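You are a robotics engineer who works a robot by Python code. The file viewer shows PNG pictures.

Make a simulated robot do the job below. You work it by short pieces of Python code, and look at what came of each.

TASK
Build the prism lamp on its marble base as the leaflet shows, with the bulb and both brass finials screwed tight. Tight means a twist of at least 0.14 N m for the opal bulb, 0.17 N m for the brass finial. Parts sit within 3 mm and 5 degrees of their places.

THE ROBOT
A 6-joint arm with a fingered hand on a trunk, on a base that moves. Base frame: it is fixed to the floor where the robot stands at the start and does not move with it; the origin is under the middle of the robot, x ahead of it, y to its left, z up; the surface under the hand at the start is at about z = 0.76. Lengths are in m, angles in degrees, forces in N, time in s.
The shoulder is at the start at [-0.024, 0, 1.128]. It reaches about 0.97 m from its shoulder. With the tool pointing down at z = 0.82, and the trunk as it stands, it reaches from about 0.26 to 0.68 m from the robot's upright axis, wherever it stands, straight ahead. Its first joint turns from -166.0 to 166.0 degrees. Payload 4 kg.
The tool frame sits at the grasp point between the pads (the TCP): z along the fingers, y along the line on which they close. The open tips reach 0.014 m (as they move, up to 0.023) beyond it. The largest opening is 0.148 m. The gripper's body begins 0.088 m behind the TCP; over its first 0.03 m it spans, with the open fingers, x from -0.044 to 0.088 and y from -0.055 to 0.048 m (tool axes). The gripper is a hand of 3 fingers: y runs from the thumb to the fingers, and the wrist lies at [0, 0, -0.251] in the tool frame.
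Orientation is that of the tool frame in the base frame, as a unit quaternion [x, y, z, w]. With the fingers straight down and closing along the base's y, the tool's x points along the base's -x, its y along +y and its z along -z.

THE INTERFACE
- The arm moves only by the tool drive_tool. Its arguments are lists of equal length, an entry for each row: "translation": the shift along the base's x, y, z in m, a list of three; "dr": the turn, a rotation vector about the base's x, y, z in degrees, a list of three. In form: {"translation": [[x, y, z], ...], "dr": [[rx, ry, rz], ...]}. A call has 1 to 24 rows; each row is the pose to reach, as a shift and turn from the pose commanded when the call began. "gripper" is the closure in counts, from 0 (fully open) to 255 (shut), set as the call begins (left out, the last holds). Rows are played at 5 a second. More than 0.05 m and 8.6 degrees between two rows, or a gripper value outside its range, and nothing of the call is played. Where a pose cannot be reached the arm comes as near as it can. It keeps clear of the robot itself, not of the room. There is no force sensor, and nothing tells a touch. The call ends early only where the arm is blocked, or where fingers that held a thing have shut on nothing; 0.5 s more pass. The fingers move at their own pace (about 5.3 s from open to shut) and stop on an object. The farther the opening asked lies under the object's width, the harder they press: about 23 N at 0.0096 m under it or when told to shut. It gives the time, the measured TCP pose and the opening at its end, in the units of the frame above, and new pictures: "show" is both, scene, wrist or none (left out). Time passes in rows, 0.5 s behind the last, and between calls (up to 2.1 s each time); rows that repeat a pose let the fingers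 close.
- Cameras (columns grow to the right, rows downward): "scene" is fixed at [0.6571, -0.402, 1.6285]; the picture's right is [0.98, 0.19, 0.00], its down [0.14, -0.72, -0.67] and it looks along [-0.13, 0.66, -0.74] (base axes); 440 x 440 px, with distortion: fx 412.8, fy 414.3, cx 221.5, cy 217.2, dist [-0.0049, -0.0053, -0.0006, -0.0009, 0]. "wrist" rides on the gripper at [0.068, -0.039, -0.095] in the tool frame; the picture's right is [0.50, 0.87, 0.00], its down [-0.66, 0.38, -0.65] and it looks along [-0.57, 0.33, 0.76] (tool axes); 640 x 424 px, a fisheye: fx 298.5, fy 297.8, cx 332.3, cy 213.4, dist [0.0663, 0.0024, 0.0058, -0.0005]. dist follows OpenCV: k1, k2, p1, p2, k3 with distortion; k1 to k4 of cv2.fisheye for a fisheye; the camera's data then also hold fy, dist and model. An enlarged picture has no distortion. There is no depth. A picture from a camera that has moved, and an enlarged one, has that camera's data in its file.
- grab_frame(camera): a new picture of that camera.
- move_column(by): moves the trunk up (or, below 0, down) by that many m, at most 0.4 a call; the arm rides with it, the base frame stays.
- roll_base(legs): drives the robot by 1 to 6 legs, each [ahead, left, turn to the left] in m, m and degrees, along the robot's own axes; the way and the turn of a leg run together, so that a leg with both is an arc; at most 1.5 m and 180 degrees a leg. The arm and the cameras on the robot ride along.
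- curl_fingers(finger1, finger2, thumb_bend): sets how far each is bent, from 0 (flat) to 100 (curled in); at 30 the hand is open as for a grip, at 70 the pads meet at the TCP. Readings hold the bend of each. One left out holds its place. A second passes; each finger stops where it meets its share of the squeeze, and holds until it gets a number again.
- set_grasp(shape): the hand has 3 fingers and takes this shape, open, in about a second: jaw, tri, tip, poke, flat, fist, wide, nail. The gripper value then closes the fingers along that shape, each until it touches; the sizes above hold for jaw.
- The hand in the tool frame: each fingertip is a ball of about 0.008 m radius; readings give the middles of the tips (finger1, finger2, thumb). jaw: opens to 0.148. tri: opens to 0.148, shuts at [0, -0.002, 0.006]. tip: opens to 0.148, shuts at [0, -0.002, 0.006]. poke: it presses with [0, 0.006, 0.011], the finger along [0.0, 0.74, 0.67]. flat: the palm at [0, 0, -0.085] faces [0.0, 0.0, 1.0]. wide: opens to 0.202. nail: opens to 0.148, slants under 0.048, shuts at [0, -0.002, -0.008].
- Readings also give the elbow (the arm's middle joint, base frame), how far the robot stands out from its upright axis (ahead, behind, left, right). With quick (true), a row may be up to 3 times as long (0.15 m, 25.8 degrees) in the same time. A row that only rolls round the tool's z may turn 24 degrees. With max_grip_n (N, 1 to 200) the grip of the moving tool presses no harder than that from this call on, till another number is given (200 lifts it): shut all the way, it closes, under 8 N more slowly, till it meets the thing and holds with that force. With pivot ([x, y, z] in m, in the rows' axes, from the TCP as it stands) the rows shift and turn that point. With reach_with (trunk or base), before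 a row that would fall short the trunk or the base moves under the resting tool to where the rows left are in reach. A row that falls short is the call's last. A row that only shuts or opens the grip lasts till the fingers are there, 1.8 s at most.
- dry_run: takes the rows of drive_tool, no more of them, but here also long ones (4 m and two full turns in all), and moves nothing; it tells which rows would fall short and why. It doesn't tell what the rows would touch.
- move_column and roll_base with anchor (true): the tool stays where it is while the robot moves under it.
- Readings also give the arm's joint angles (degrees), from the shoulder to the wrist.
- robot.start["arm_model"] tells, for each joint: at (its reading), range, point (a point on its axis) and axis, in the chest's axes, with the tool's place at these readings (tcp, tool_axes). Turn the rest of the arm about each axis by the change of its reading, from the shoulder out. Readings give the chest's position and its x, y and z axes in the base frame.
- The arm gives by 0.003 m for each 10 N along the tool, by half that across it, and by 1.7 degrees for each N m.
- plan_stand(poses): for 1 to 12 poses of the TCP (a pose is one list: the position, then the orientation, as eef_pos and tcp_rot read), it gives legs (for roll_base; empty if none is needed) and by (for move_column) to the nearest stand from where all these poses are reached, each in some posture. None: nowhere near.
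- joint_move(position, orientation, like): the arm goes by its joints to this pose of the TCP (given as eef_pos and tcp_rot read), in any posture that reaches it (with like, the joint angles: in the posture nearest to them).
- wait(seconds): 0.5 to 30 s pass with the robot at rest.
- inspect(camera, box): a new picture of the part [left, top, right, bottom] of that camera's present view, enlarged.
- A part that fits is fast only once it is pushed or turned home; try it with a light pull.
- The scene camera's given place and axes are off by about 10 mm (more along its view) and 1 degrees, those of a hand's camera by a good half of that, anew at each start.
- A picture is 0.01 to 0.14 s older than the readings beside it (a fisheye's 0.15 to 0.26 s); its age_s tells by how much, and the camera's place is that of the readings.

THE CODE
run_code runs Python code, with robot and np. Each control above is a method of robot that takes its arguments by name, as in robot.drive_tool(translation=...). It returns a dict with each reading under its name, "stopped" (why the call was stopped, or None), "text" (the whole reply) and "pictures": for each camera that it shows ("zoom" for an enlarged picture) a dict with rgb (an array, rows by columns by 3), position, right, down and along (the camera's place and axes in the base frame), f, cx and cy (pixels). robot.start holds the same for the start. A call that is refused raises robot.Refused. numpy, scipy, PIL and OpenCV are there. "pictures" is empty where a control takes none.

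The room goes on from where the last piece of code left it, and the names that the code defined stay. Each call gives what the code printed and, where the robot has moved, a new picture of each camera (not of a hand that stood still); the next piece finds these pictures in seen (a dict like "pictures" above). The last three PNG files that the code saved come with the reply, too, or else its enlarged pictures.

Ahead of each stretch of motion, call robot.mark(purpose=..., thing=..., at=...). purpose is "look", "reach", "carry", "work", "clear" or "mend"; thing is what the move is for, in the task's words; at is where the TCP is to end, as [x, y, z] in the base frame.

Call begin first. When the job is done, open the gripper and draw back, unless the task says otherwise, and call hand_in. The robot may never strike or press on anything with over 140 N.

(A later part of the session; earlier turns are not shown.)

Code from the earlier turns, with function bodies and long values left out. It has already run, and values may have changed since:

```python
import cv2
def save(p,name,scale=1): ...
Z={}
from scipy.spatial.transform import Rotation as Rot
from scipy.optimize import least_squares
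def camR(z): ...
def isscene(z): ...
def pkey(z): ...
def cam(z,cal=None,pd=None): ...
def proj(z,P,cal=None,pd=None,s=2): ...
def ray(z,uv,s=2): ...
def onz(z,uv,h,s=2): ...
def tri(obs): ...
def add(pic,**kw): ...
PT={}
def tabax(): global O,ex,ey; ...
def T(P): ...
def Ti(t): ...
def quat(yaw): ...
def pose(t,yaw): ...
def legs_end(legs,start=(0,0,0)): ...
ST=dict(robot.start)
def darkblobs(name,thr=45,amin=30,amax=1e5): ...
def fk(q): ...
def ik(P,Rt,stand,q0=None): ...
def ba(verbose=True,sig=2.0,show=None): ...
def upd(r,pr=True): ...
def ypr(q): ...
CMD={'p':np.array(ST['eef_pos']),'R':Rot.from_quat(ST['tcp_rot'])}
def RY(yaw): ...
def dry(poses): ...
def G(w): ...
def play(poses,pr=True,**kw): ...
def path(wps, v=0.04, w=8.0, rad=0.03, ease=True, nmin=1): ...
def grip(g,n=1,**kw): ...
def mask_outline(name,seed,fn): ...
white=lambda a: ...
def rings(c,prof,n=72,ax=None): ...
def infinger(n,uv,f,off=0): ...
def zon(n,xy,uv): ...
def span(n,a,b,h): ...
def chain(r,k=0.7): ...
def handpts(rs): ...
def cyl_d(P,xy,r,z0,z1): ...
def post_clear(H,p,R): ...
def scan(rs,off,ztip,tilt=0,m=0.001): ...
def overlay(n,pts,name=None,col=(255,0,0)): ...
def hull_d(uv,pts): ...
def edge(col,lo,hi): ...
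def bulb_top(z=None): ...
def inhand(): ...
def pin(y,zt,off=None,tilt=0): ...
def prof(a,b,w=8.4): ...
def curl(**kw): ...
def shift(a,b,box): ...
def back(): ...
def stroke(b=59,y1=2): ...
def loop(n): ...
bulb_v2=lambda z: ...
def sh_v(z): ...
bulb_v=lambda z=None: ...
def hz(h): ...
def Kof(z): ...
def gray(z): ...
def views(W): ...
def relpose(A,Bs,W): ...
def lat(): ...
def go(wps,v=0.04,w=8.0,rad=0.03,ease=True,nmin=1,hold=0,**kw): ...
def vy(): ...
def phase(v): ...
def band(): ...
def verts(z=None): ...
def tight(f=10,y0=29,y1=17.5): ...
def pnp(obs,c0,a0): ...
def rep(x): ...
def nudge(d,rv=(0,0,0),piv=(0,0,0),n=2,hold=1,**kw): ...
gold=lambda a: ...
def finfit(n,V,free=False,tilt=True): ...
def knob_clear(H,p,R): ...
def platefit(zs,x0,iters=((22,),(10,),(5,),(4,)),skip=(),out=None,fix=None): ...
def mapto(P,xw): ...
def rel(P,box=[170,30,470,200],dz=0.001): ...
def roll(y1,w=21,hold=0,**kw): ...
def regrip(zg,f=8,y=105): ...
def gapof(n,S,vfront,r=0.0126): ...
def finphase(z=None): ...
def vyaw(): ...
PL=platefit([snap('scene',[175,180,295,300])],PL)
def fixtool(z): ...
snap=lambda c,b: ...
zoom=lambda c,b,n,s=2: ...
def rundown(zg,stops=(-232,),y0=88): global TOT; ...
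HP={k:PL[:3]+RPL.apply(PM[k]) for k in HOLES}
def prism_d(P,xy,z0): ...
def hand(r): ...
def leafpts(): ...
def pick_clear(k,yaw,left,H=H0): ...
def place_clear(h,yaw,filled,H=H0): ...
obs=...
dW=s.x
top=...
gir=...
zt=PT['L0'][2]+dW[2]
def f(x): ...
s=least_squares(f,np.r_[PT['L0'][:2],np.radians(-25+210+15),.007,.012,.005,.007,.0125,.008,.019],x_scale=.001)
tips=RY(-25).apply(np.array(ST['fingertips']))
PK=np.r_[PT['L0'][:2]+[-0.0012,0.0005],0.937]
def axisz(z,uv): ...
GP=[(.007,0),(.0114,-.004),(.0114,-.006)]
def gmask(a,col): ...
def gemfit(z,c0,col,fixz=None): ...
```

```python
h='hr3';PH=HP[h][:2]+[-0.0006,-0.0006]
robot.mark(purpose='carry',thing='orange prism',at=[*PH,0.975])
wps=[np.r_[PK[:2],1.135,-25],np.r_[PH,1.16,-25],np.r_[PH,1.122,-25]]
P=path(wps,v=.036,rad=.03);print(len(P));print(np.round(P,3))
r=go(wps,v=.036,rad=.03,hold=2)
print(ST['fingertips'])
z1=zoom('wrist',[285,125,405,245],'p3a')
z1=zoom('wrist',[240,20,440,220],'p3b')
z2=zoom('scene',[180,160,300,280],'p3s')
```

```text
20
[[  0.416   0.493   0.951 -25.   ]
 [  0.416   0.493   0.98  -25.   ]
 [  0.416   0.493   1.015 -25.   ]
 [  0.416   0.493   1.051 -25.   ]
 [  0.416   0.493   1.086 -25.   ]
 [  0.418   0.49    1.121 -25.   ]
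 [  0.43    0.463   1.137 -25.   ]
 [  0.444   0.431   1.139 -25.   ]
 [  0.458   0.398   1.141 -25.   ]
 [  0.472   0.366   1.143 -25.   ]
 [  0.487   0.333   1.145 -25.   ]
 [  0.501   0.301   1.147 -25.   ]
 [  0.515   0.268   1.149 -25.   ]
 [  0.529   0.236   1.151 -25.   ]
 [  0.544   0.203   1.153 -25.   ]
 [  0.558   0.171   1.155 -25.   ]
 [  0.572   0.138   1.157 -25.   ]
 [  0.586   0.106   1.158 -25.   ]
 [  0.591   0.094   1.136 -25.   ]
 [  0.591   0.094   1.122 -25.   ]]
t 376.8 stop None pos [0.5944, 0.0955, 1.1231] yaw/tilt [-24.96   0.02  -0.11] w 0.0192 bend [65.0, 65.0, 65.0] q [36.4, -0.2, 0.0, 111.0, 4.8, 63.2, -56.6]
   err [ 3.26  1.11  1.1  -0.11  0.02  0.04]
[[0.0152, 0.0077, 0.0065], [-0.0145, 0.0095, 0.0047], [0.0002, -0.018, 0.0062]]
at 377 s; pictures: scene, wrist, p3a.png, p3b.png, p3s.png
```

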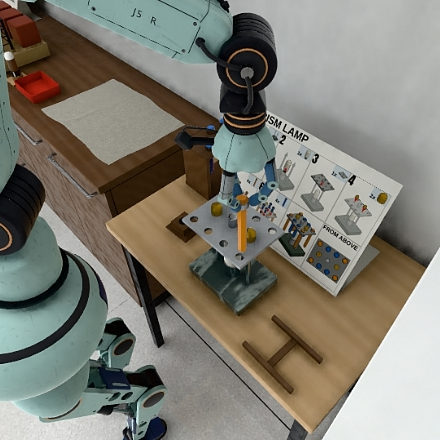

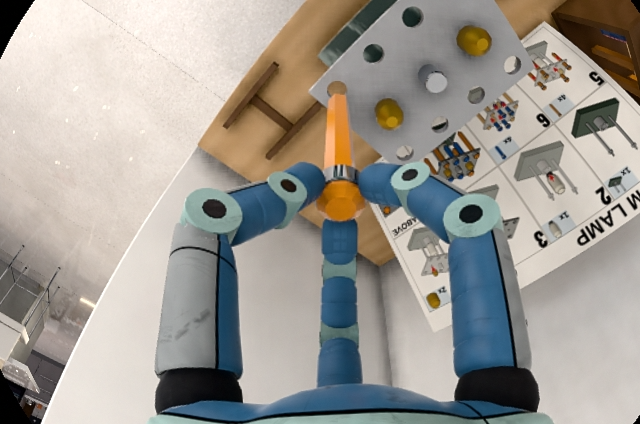

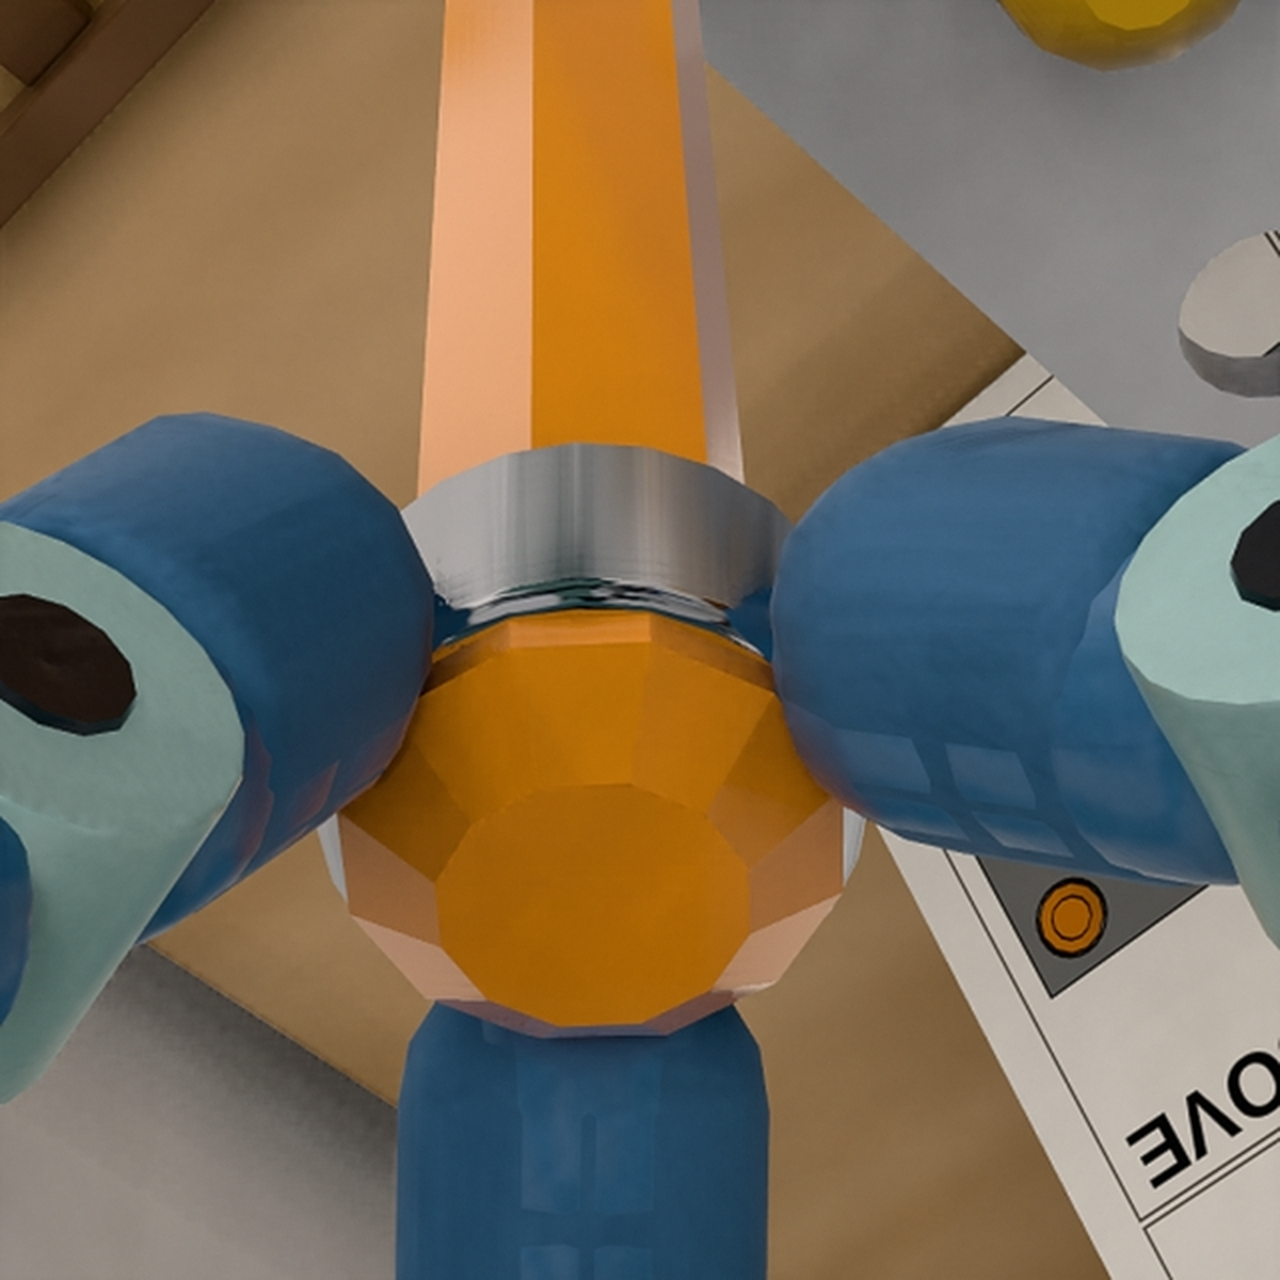

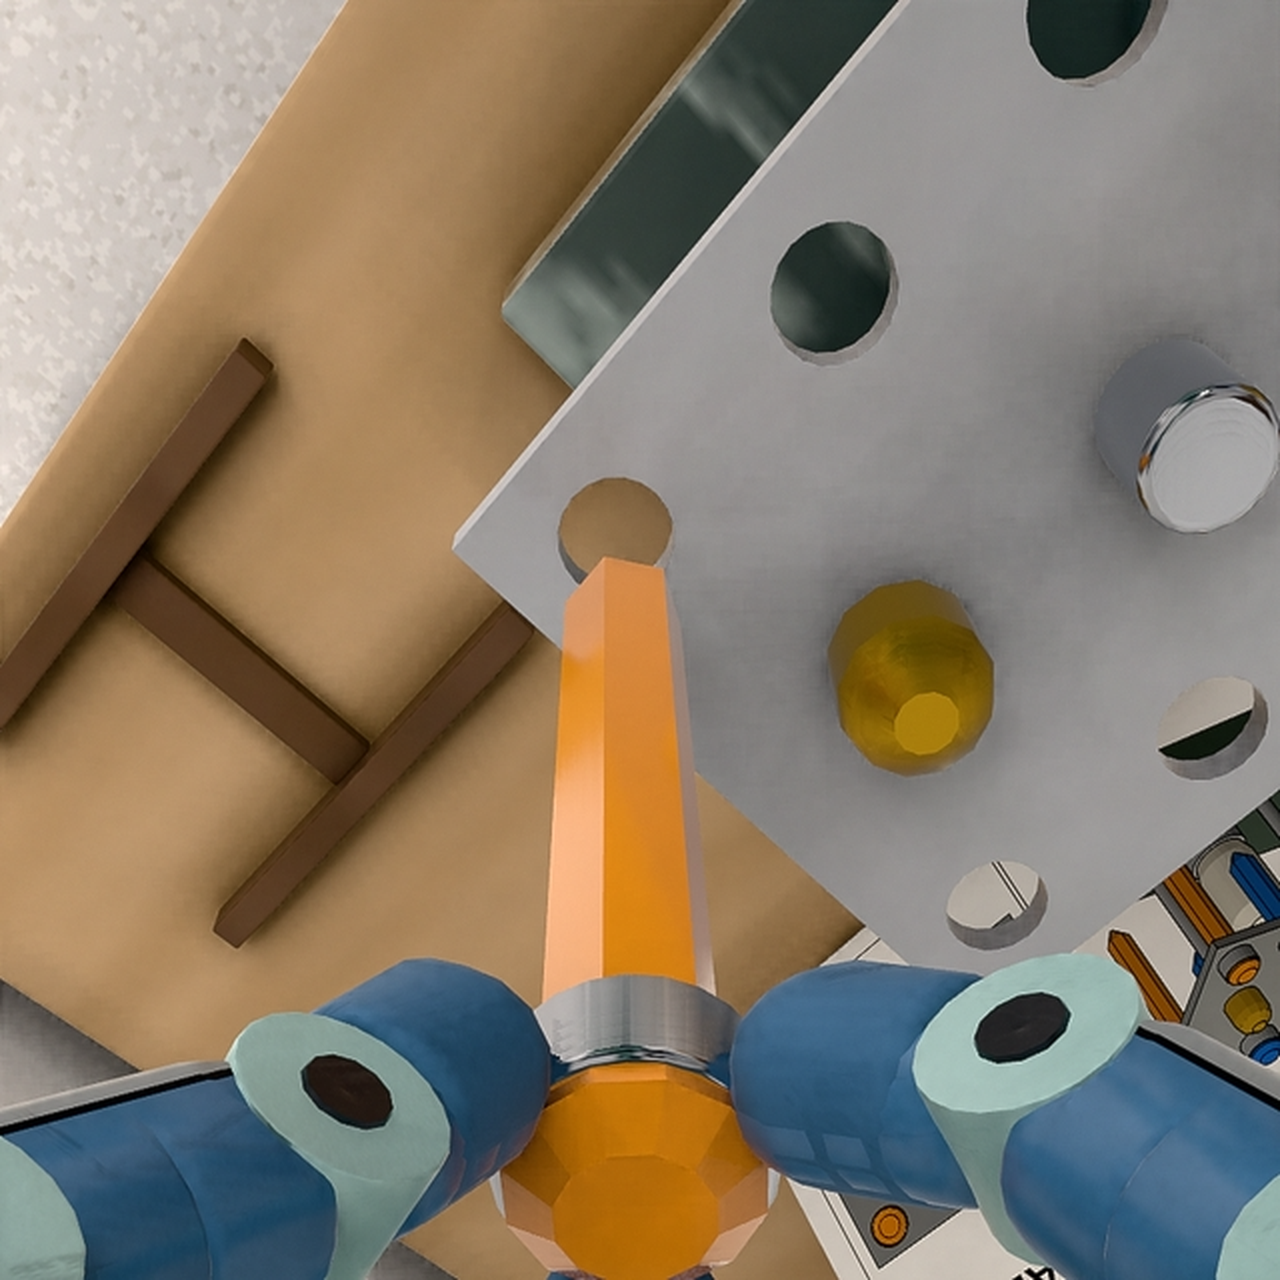

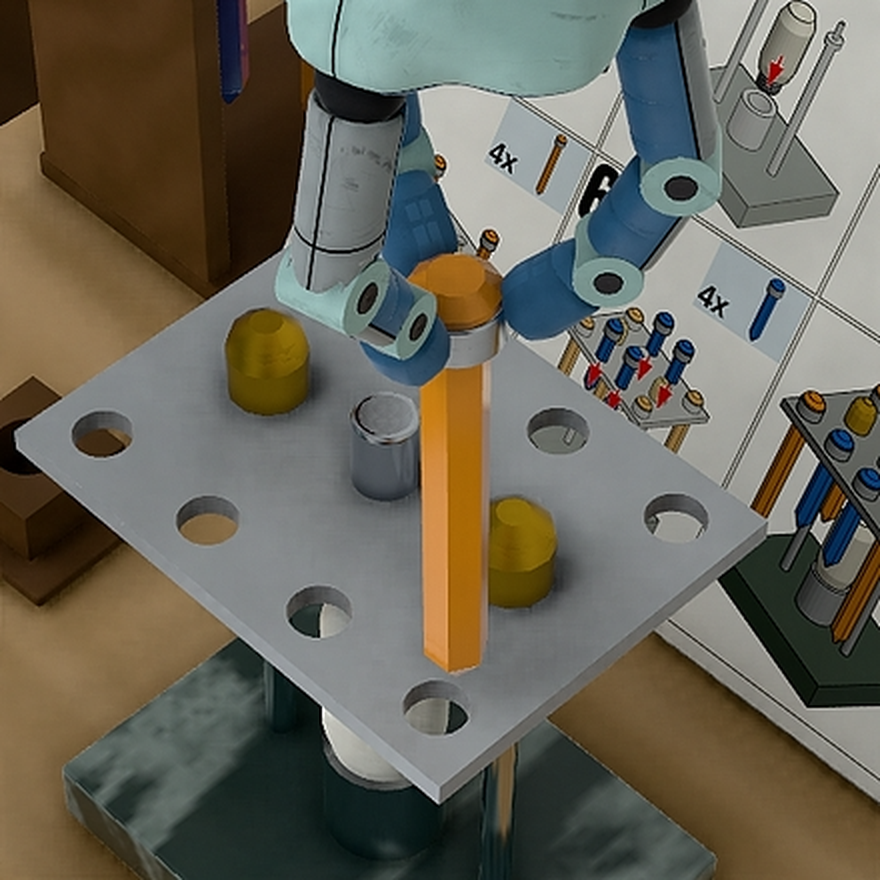

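```python
z1=zoom('wrist',[288,50,388,150],'p3c')
z2=zoom('scene',[205,185,285,265],'p3t',3)
zp=zoom('wrist',[290,0,550,180],'p3p');xw=platefit([zp],PL,skip=('hr3',),fix=np.array([0,0,0,0,5,5]))
xs=platefit([Z['p3s']],PL,iters=((6,),(4,),(3,)),skip=('hl0','hl1'),fix=np.array([0,0,1e5,0,50,50]))
import os;os.remove('p3p.png')
```

```text
platefit n 230 med 0.19 [  0.5652   0.1729   0.9574 -36.6627   0.017   -0.1454]
platefit n 204 med 0.16 [  0.5649   0.1747   0.9589 -36.6285  -0.089   -0.1063]
at 377 s; pictures: p3c.png, p3t.png
```

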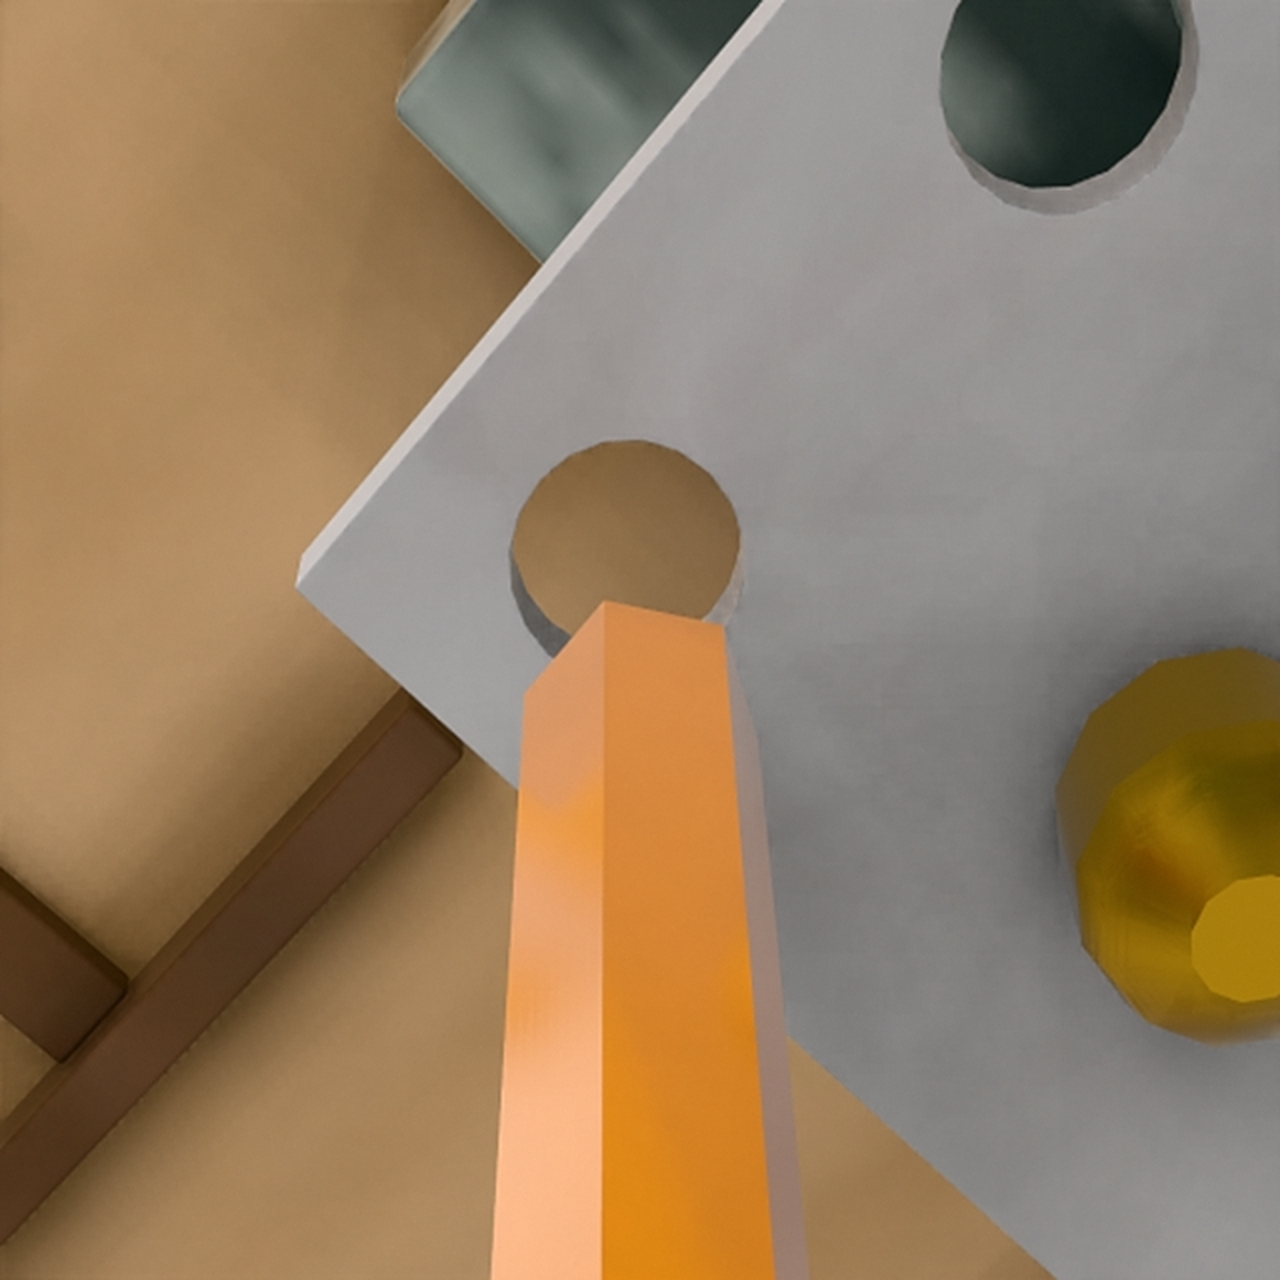

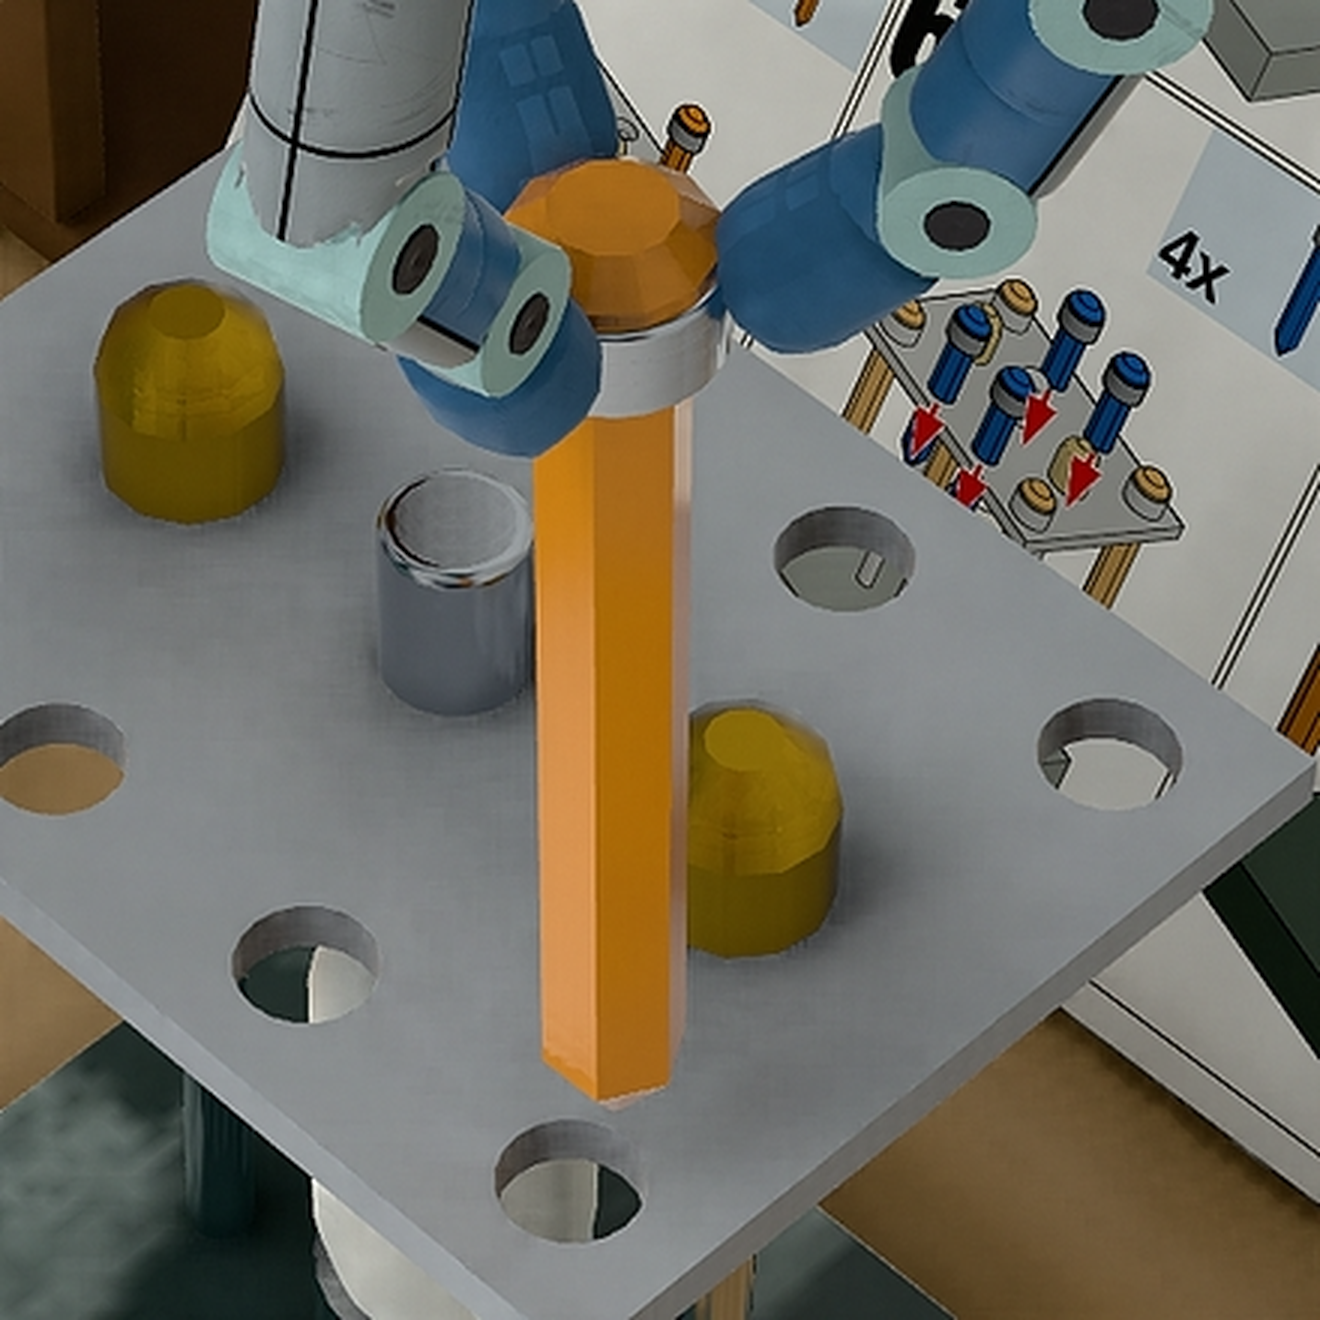

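```python
def prs(x,r,L,i): 
    a=x[5]+np.array(i)*np.pi/3;return x[:3]+Rot.from_rotvec([x[3],x[4],0]).apply(np.c_[r*np.cos(a),r*np.sin(a),-L+0*a])
def f(x):
    r,L,Lt=x[6:9]
    res=[proj('p3t',x[:3],s=3)-(616,208),(proj('p3t',prs(x,r,L,[0,1,2,3]),s=3)-[(543,1060),(598,1100),(667,1086),(685,1032)]).ravel(),proj('p3t',prs(x,0,Lt,[0]),s=3)-(614,1111)]
    res+=[(proj('p3a',mapto(x[:3],xw))-(594,905))/2,(proj('p3c',mapto(prs(x,r,L,[1,0,-1,-2]),xw))-[(524,694),(605,601),(724,626),(759,742)]).ravel()]
    return np.concatenate(res)
s=least_squares(f,np.r_[CMD['p'],0,0,np.radians(205),.009,.143,.153],x_scale=.001);x=s.x
print(x[:3],np.degrees(x[3:6]),x[6:]*1e3,np.round(s.fun,1))
print('top-hole',(x[:3]-HP[h])*1e3,'shoulder-hole',(prs(x,0,x[7],[0])[0]-HP[h])*1e3,'tip',(prs(x,0,x[8],[0])[0]-HP[h])*1e3,'cmd-hole',(CMD['p']-HP[h])*1e3)
```

```text
[0.5932 0.0959 1.1248] [  0.2917  -0.8506 205.855 ] [  8.8318 141.4034 153.5168] [ 1.  -1.8 -7.5  6.7 -6.8  7.8 -3.8  3.9 -6.3 -0.7 -7.5 -0.1 -0.9 -1.7  2.9  7.7  0.3  5.4  1.8  3.   4.2  3.4]
top-hole [  1.4804   0.9206 165.6902] shoulder-hole [ 3.5796  1.6405 24.3042] tip [ 3.7594  1.7022 12.1923] cmd-hole [ -0.6     -0.6    162.9261]
at 377 s; pictures: none, as the robot has not moved
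```

```python
def entry(dxy,rv,dz):
    p0,R0=CMD['p'].copy(),CMD['R'];R1=Rot.from_rotvec(np.radians([*rv,0]))*R0;d=np.array(dxy)*1e-3
    return play([(p0+np.r_[d,-dz*t],R1) for t in (.3,.7,1,1)])
r=entry((-1.2,-0.8),(-0.25,1.2),0.021)
z1=zoom('wrist',[288,50,388,150],'p4c')
z2=zoom('scene',[205,190,285,270],'p4t',3)
```

```text
t 377.8 stop None pos [0.5914, 0.0945, 1.1008] yaw/tilt [-24.82   0.91  -0.39] w 0.019 bend [65.0, 65.0, 65.0] q [36.2, 1.5, 0.0, 112.7, 4.9, 60.8, -56.6]
   err [ 1.46  0.91 -0.2  -0.13 -0.29  0.18]
at 378 s; pictures: scene, wrist, p4c.png, p4t.png
```

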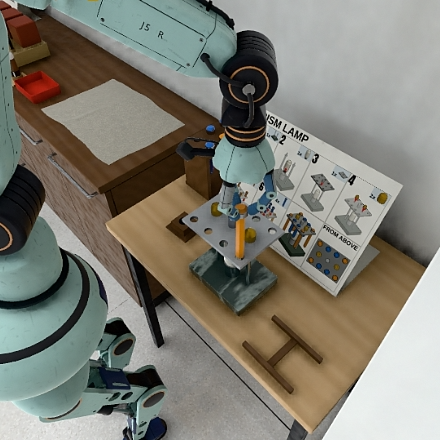

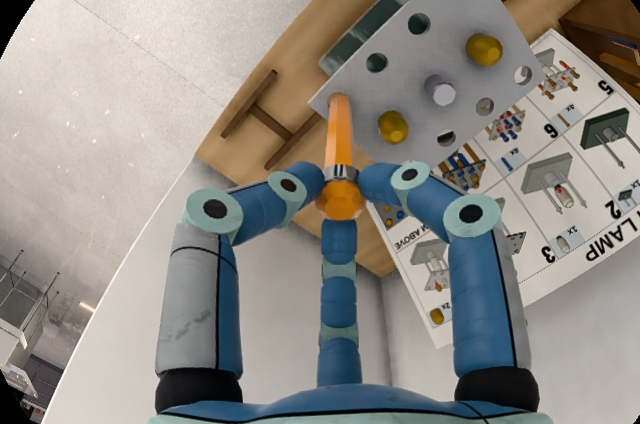

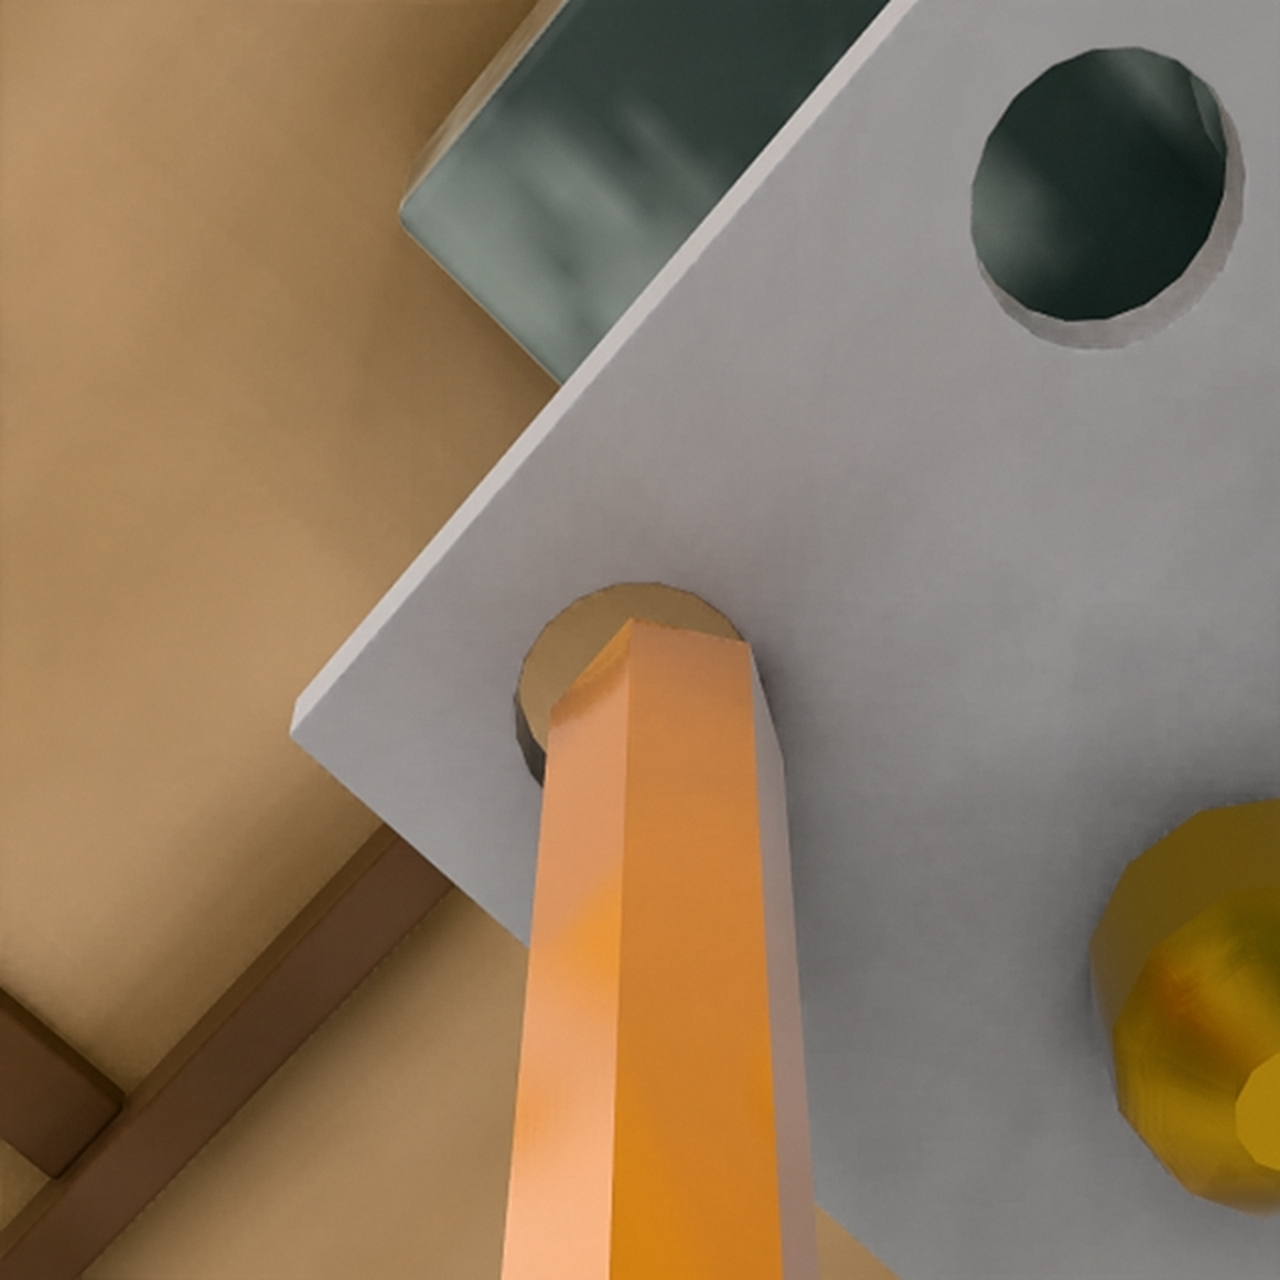

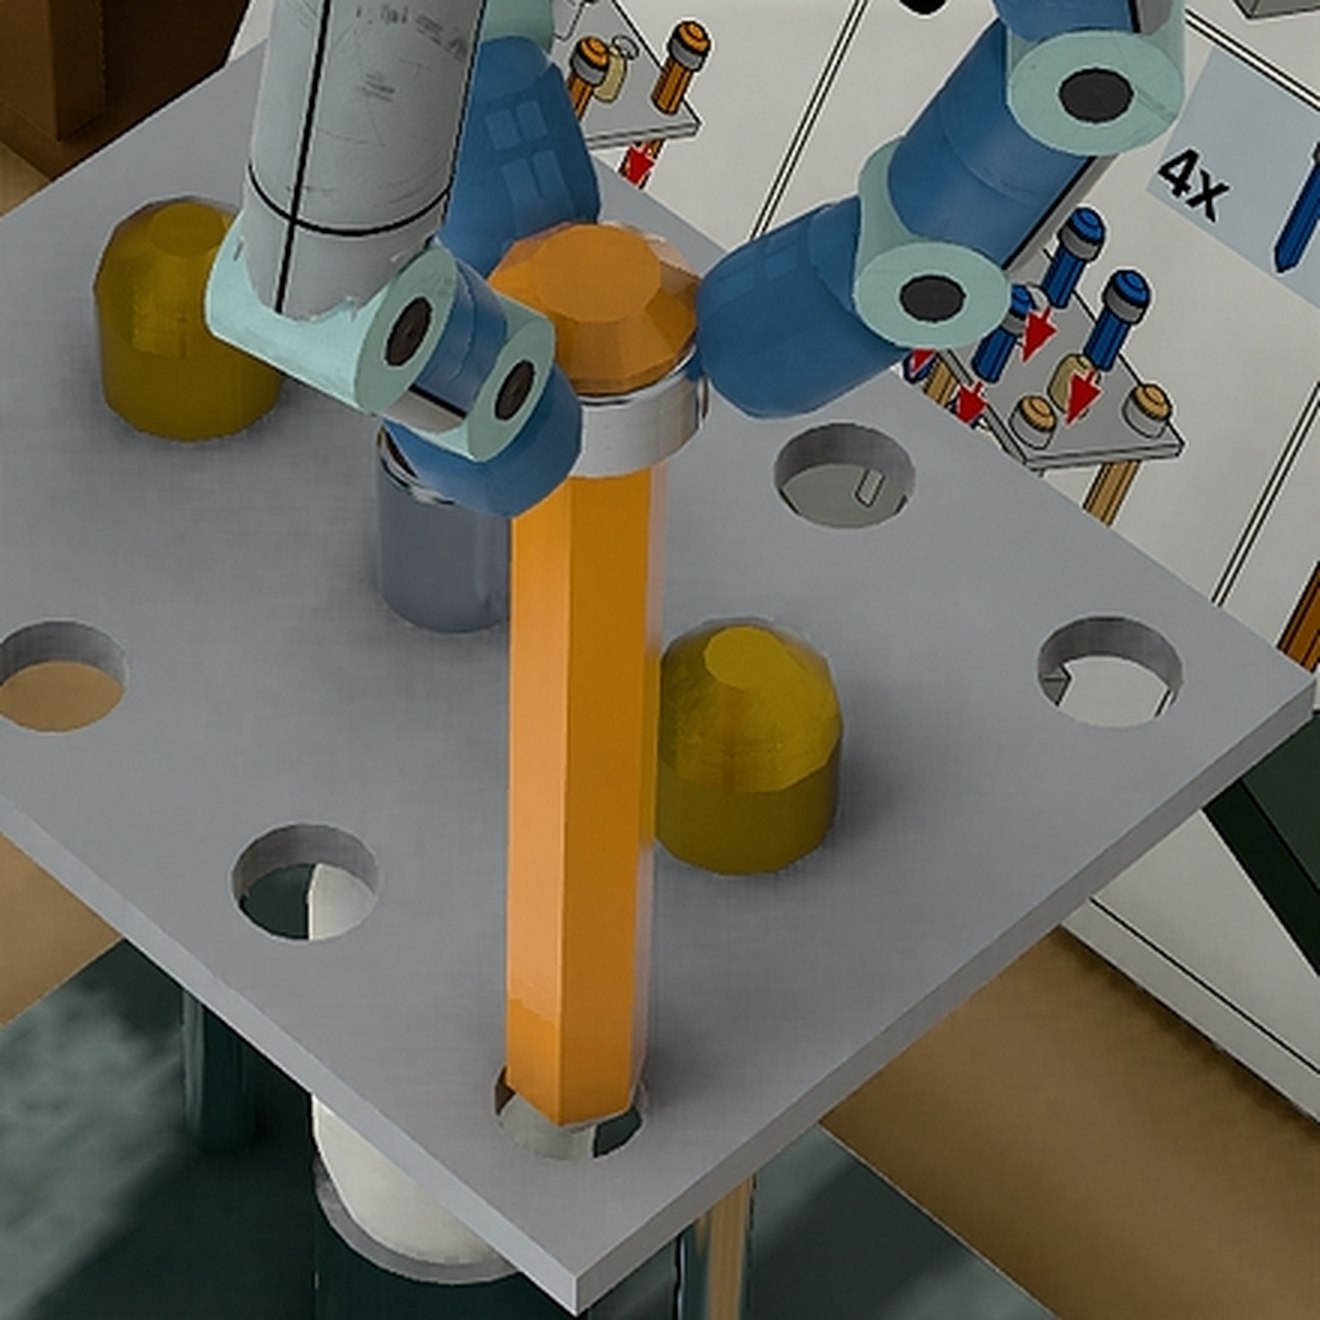

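```python
r=entry((-0.2,-1.2),(0,0),0.014)
z1=zoom('wrist',[288,50,388,150],'p5c')
z1=zoom('wrist',[285,125,405,245],'p5a')
z2=zoom('scene',[205,190,285,270],'p5t',3)
```

```text
t 378.7 stop None pos [0.5911, 0.0923, 1.087] yaw/tilt [-24.95   1.13  -0.34] w 0.019 bend [65.0, 65.0, 65.0] q [36.4, 2.1, 0.0, 114.4, 5.1, 58.6, -57.1]
   err [ 1.36 -0.09 -0.   -0.09 -0.07  0.04]
at 379 s; pictures: scene, wrist, p5c.png, p5a.png, p5t.png
```

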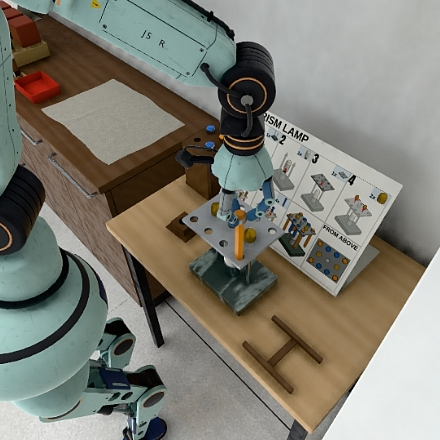

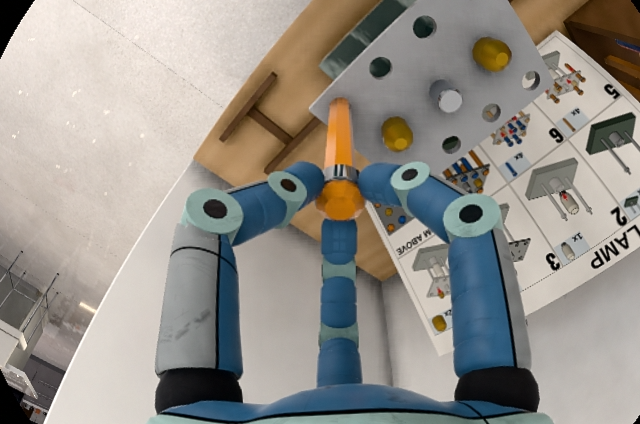

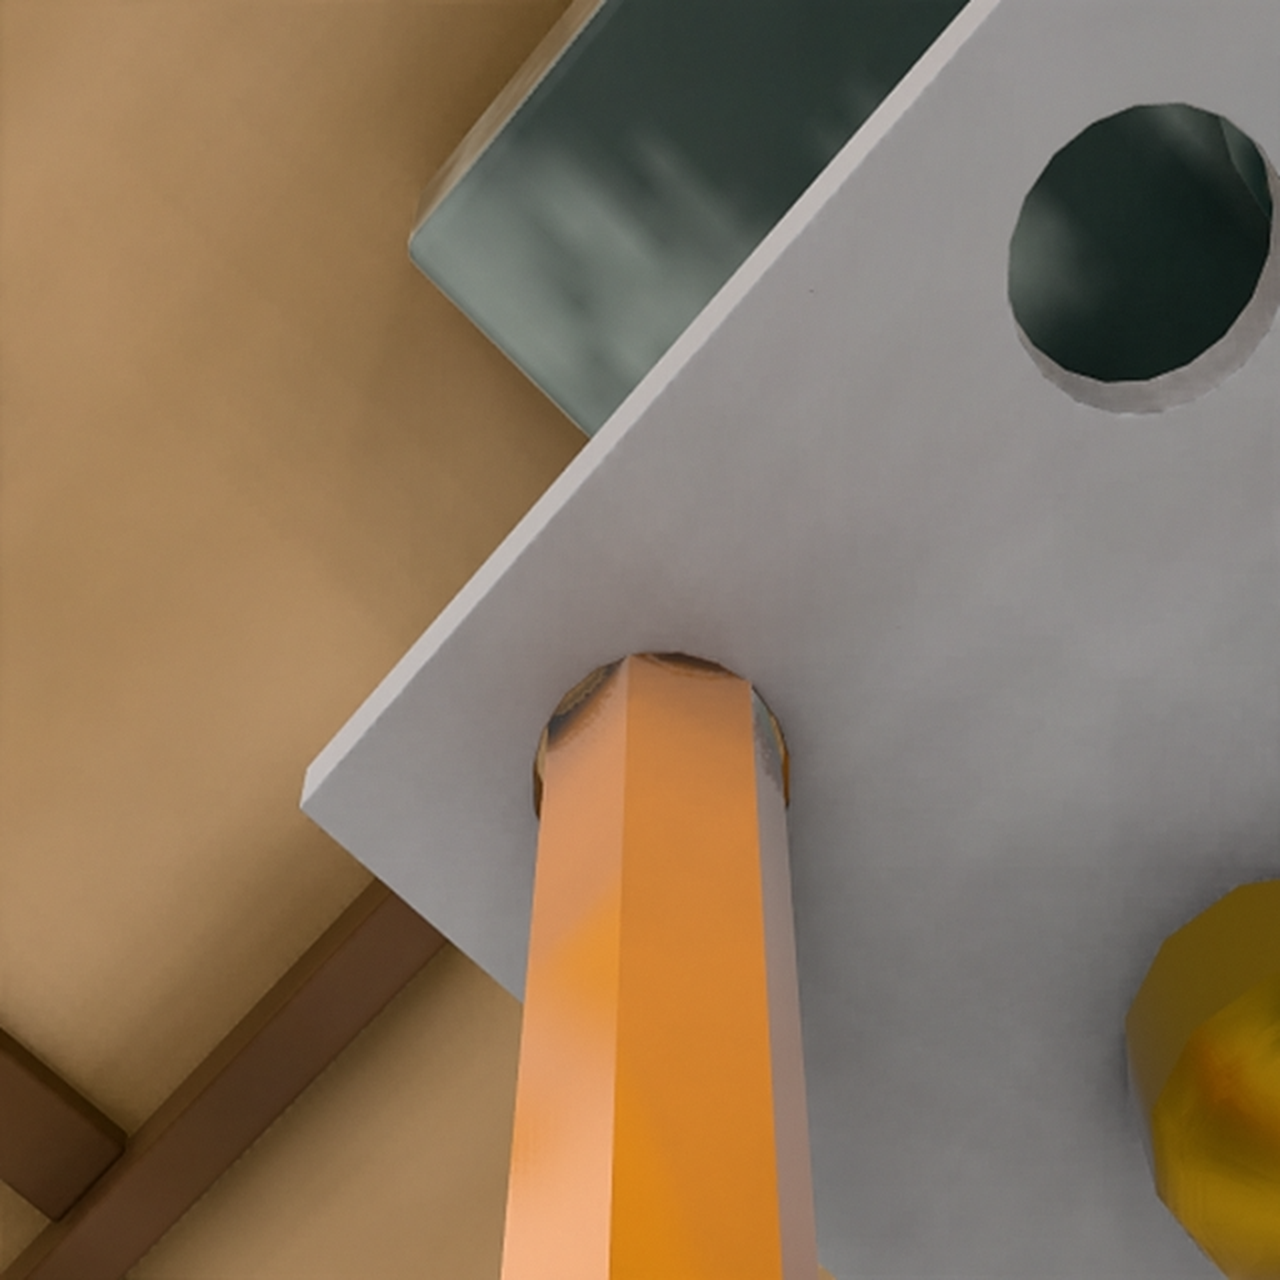

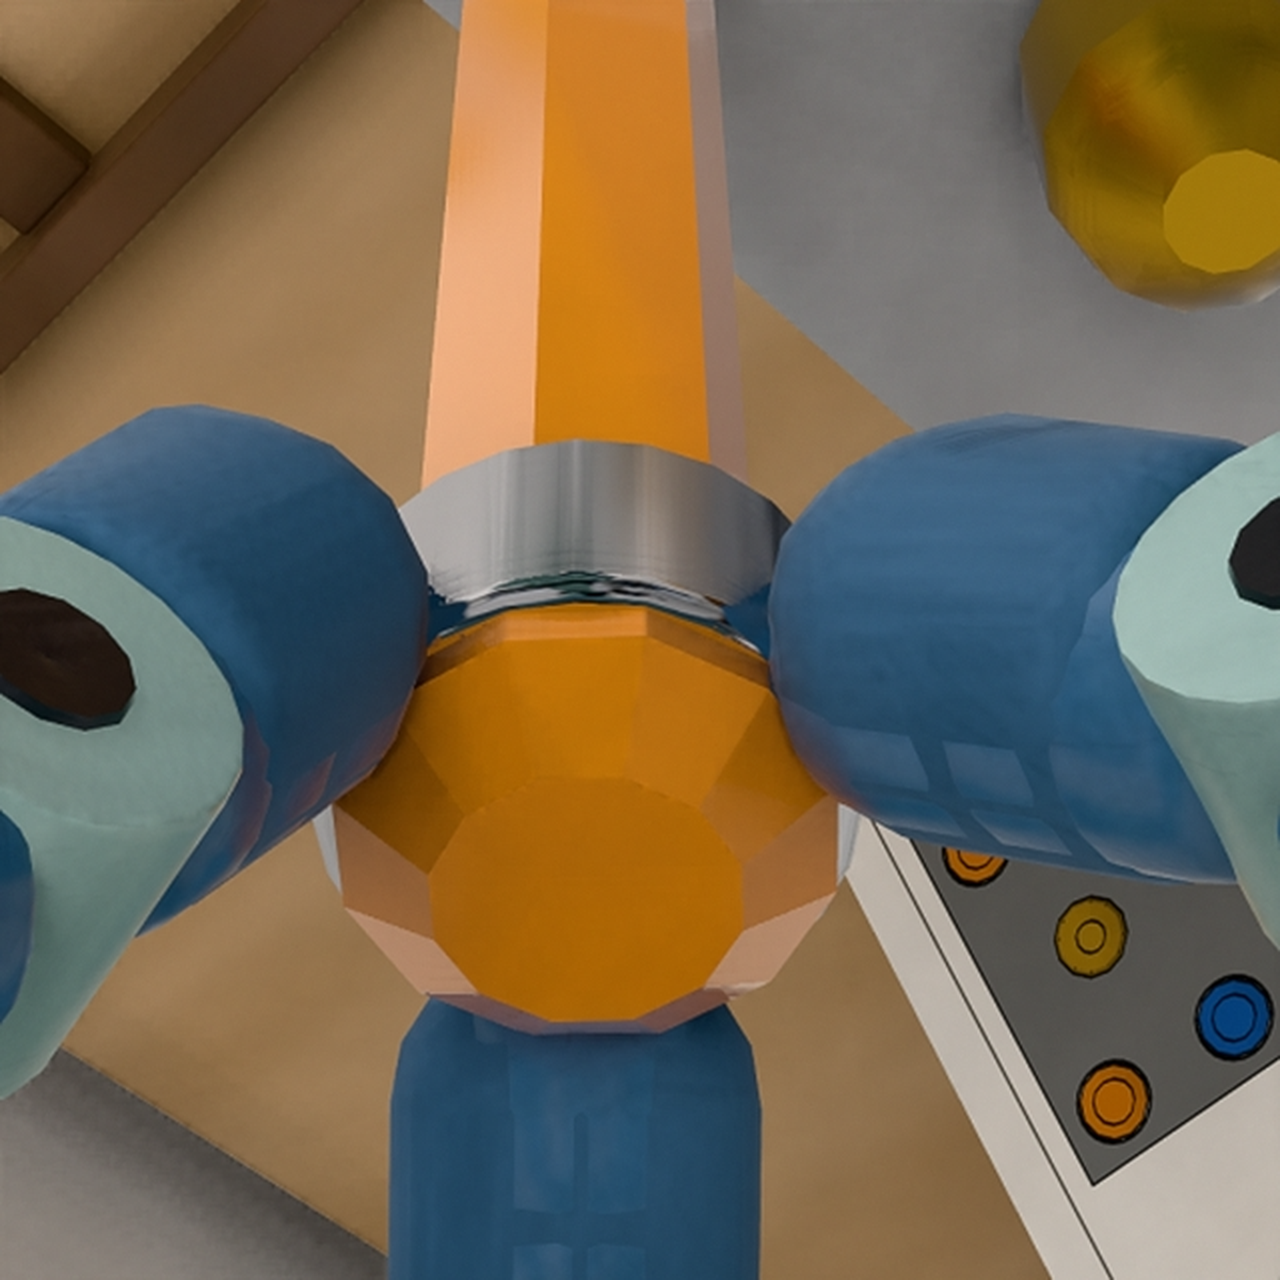

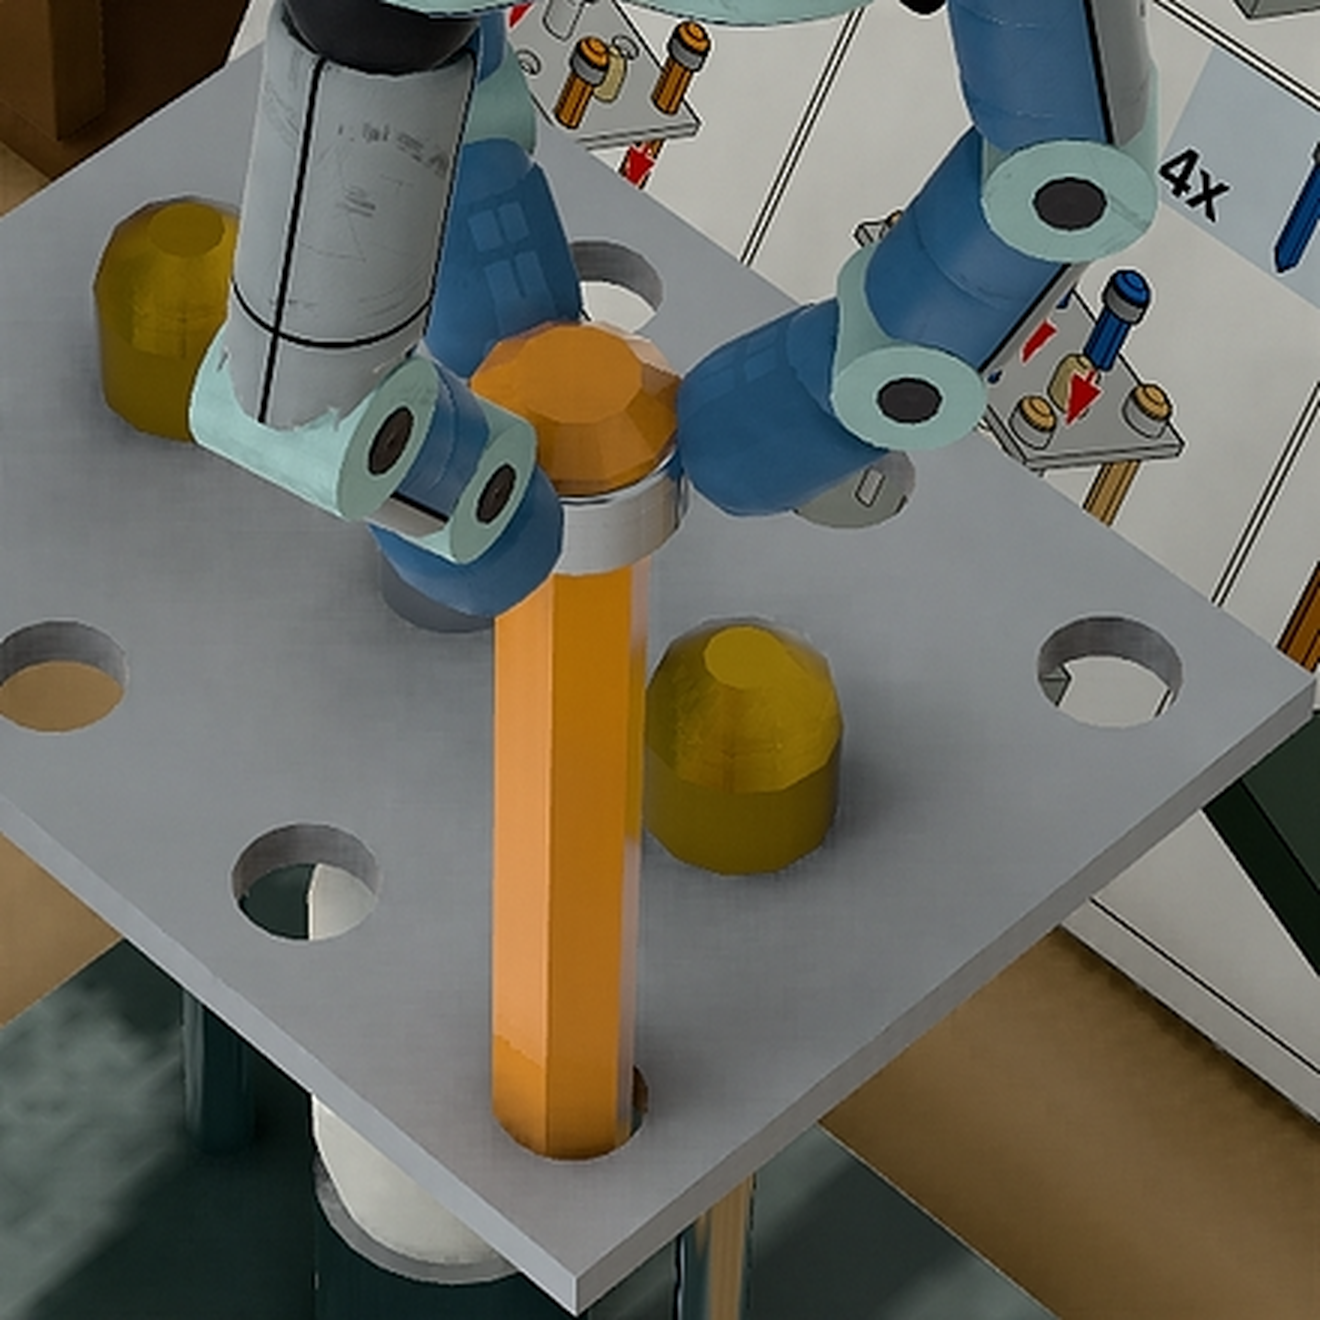

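```python
def sink(p1,v=.024):
    P=path([np.r_[p1,CMD['yaw']]],v=v)[:,:3];P=np.r_[P[:-1],[P[-1]+[0,0,.003]],[P[-1]]]
    return play([(p,CMD['R']) for p in P])
r=sink(np.r_[HP[h][:2]+[-0.0003,-0.0009],0.9745])
z1=zoom('wrist',[285,125,405,245],'p6a')
z2=zoom('scene',[205,220,285,300],'p6t',2)
```

```text
t 380.8 stop None pos [0.5917, 0.0943, 0.9756] yaw/tilt [-24.82   1.02  -0.36] w 0.0185 bend [65.0, 65.0, 65.0] q [34.9, 12.7, 0.0, 121.9, 6.5, 40.4, -57.9]
   err [ 0.26  0.21  1.1  -0.11 -0.18  0.18]
at 381 s; pictures: scene, wrist, p6a.png, p6t.png
```

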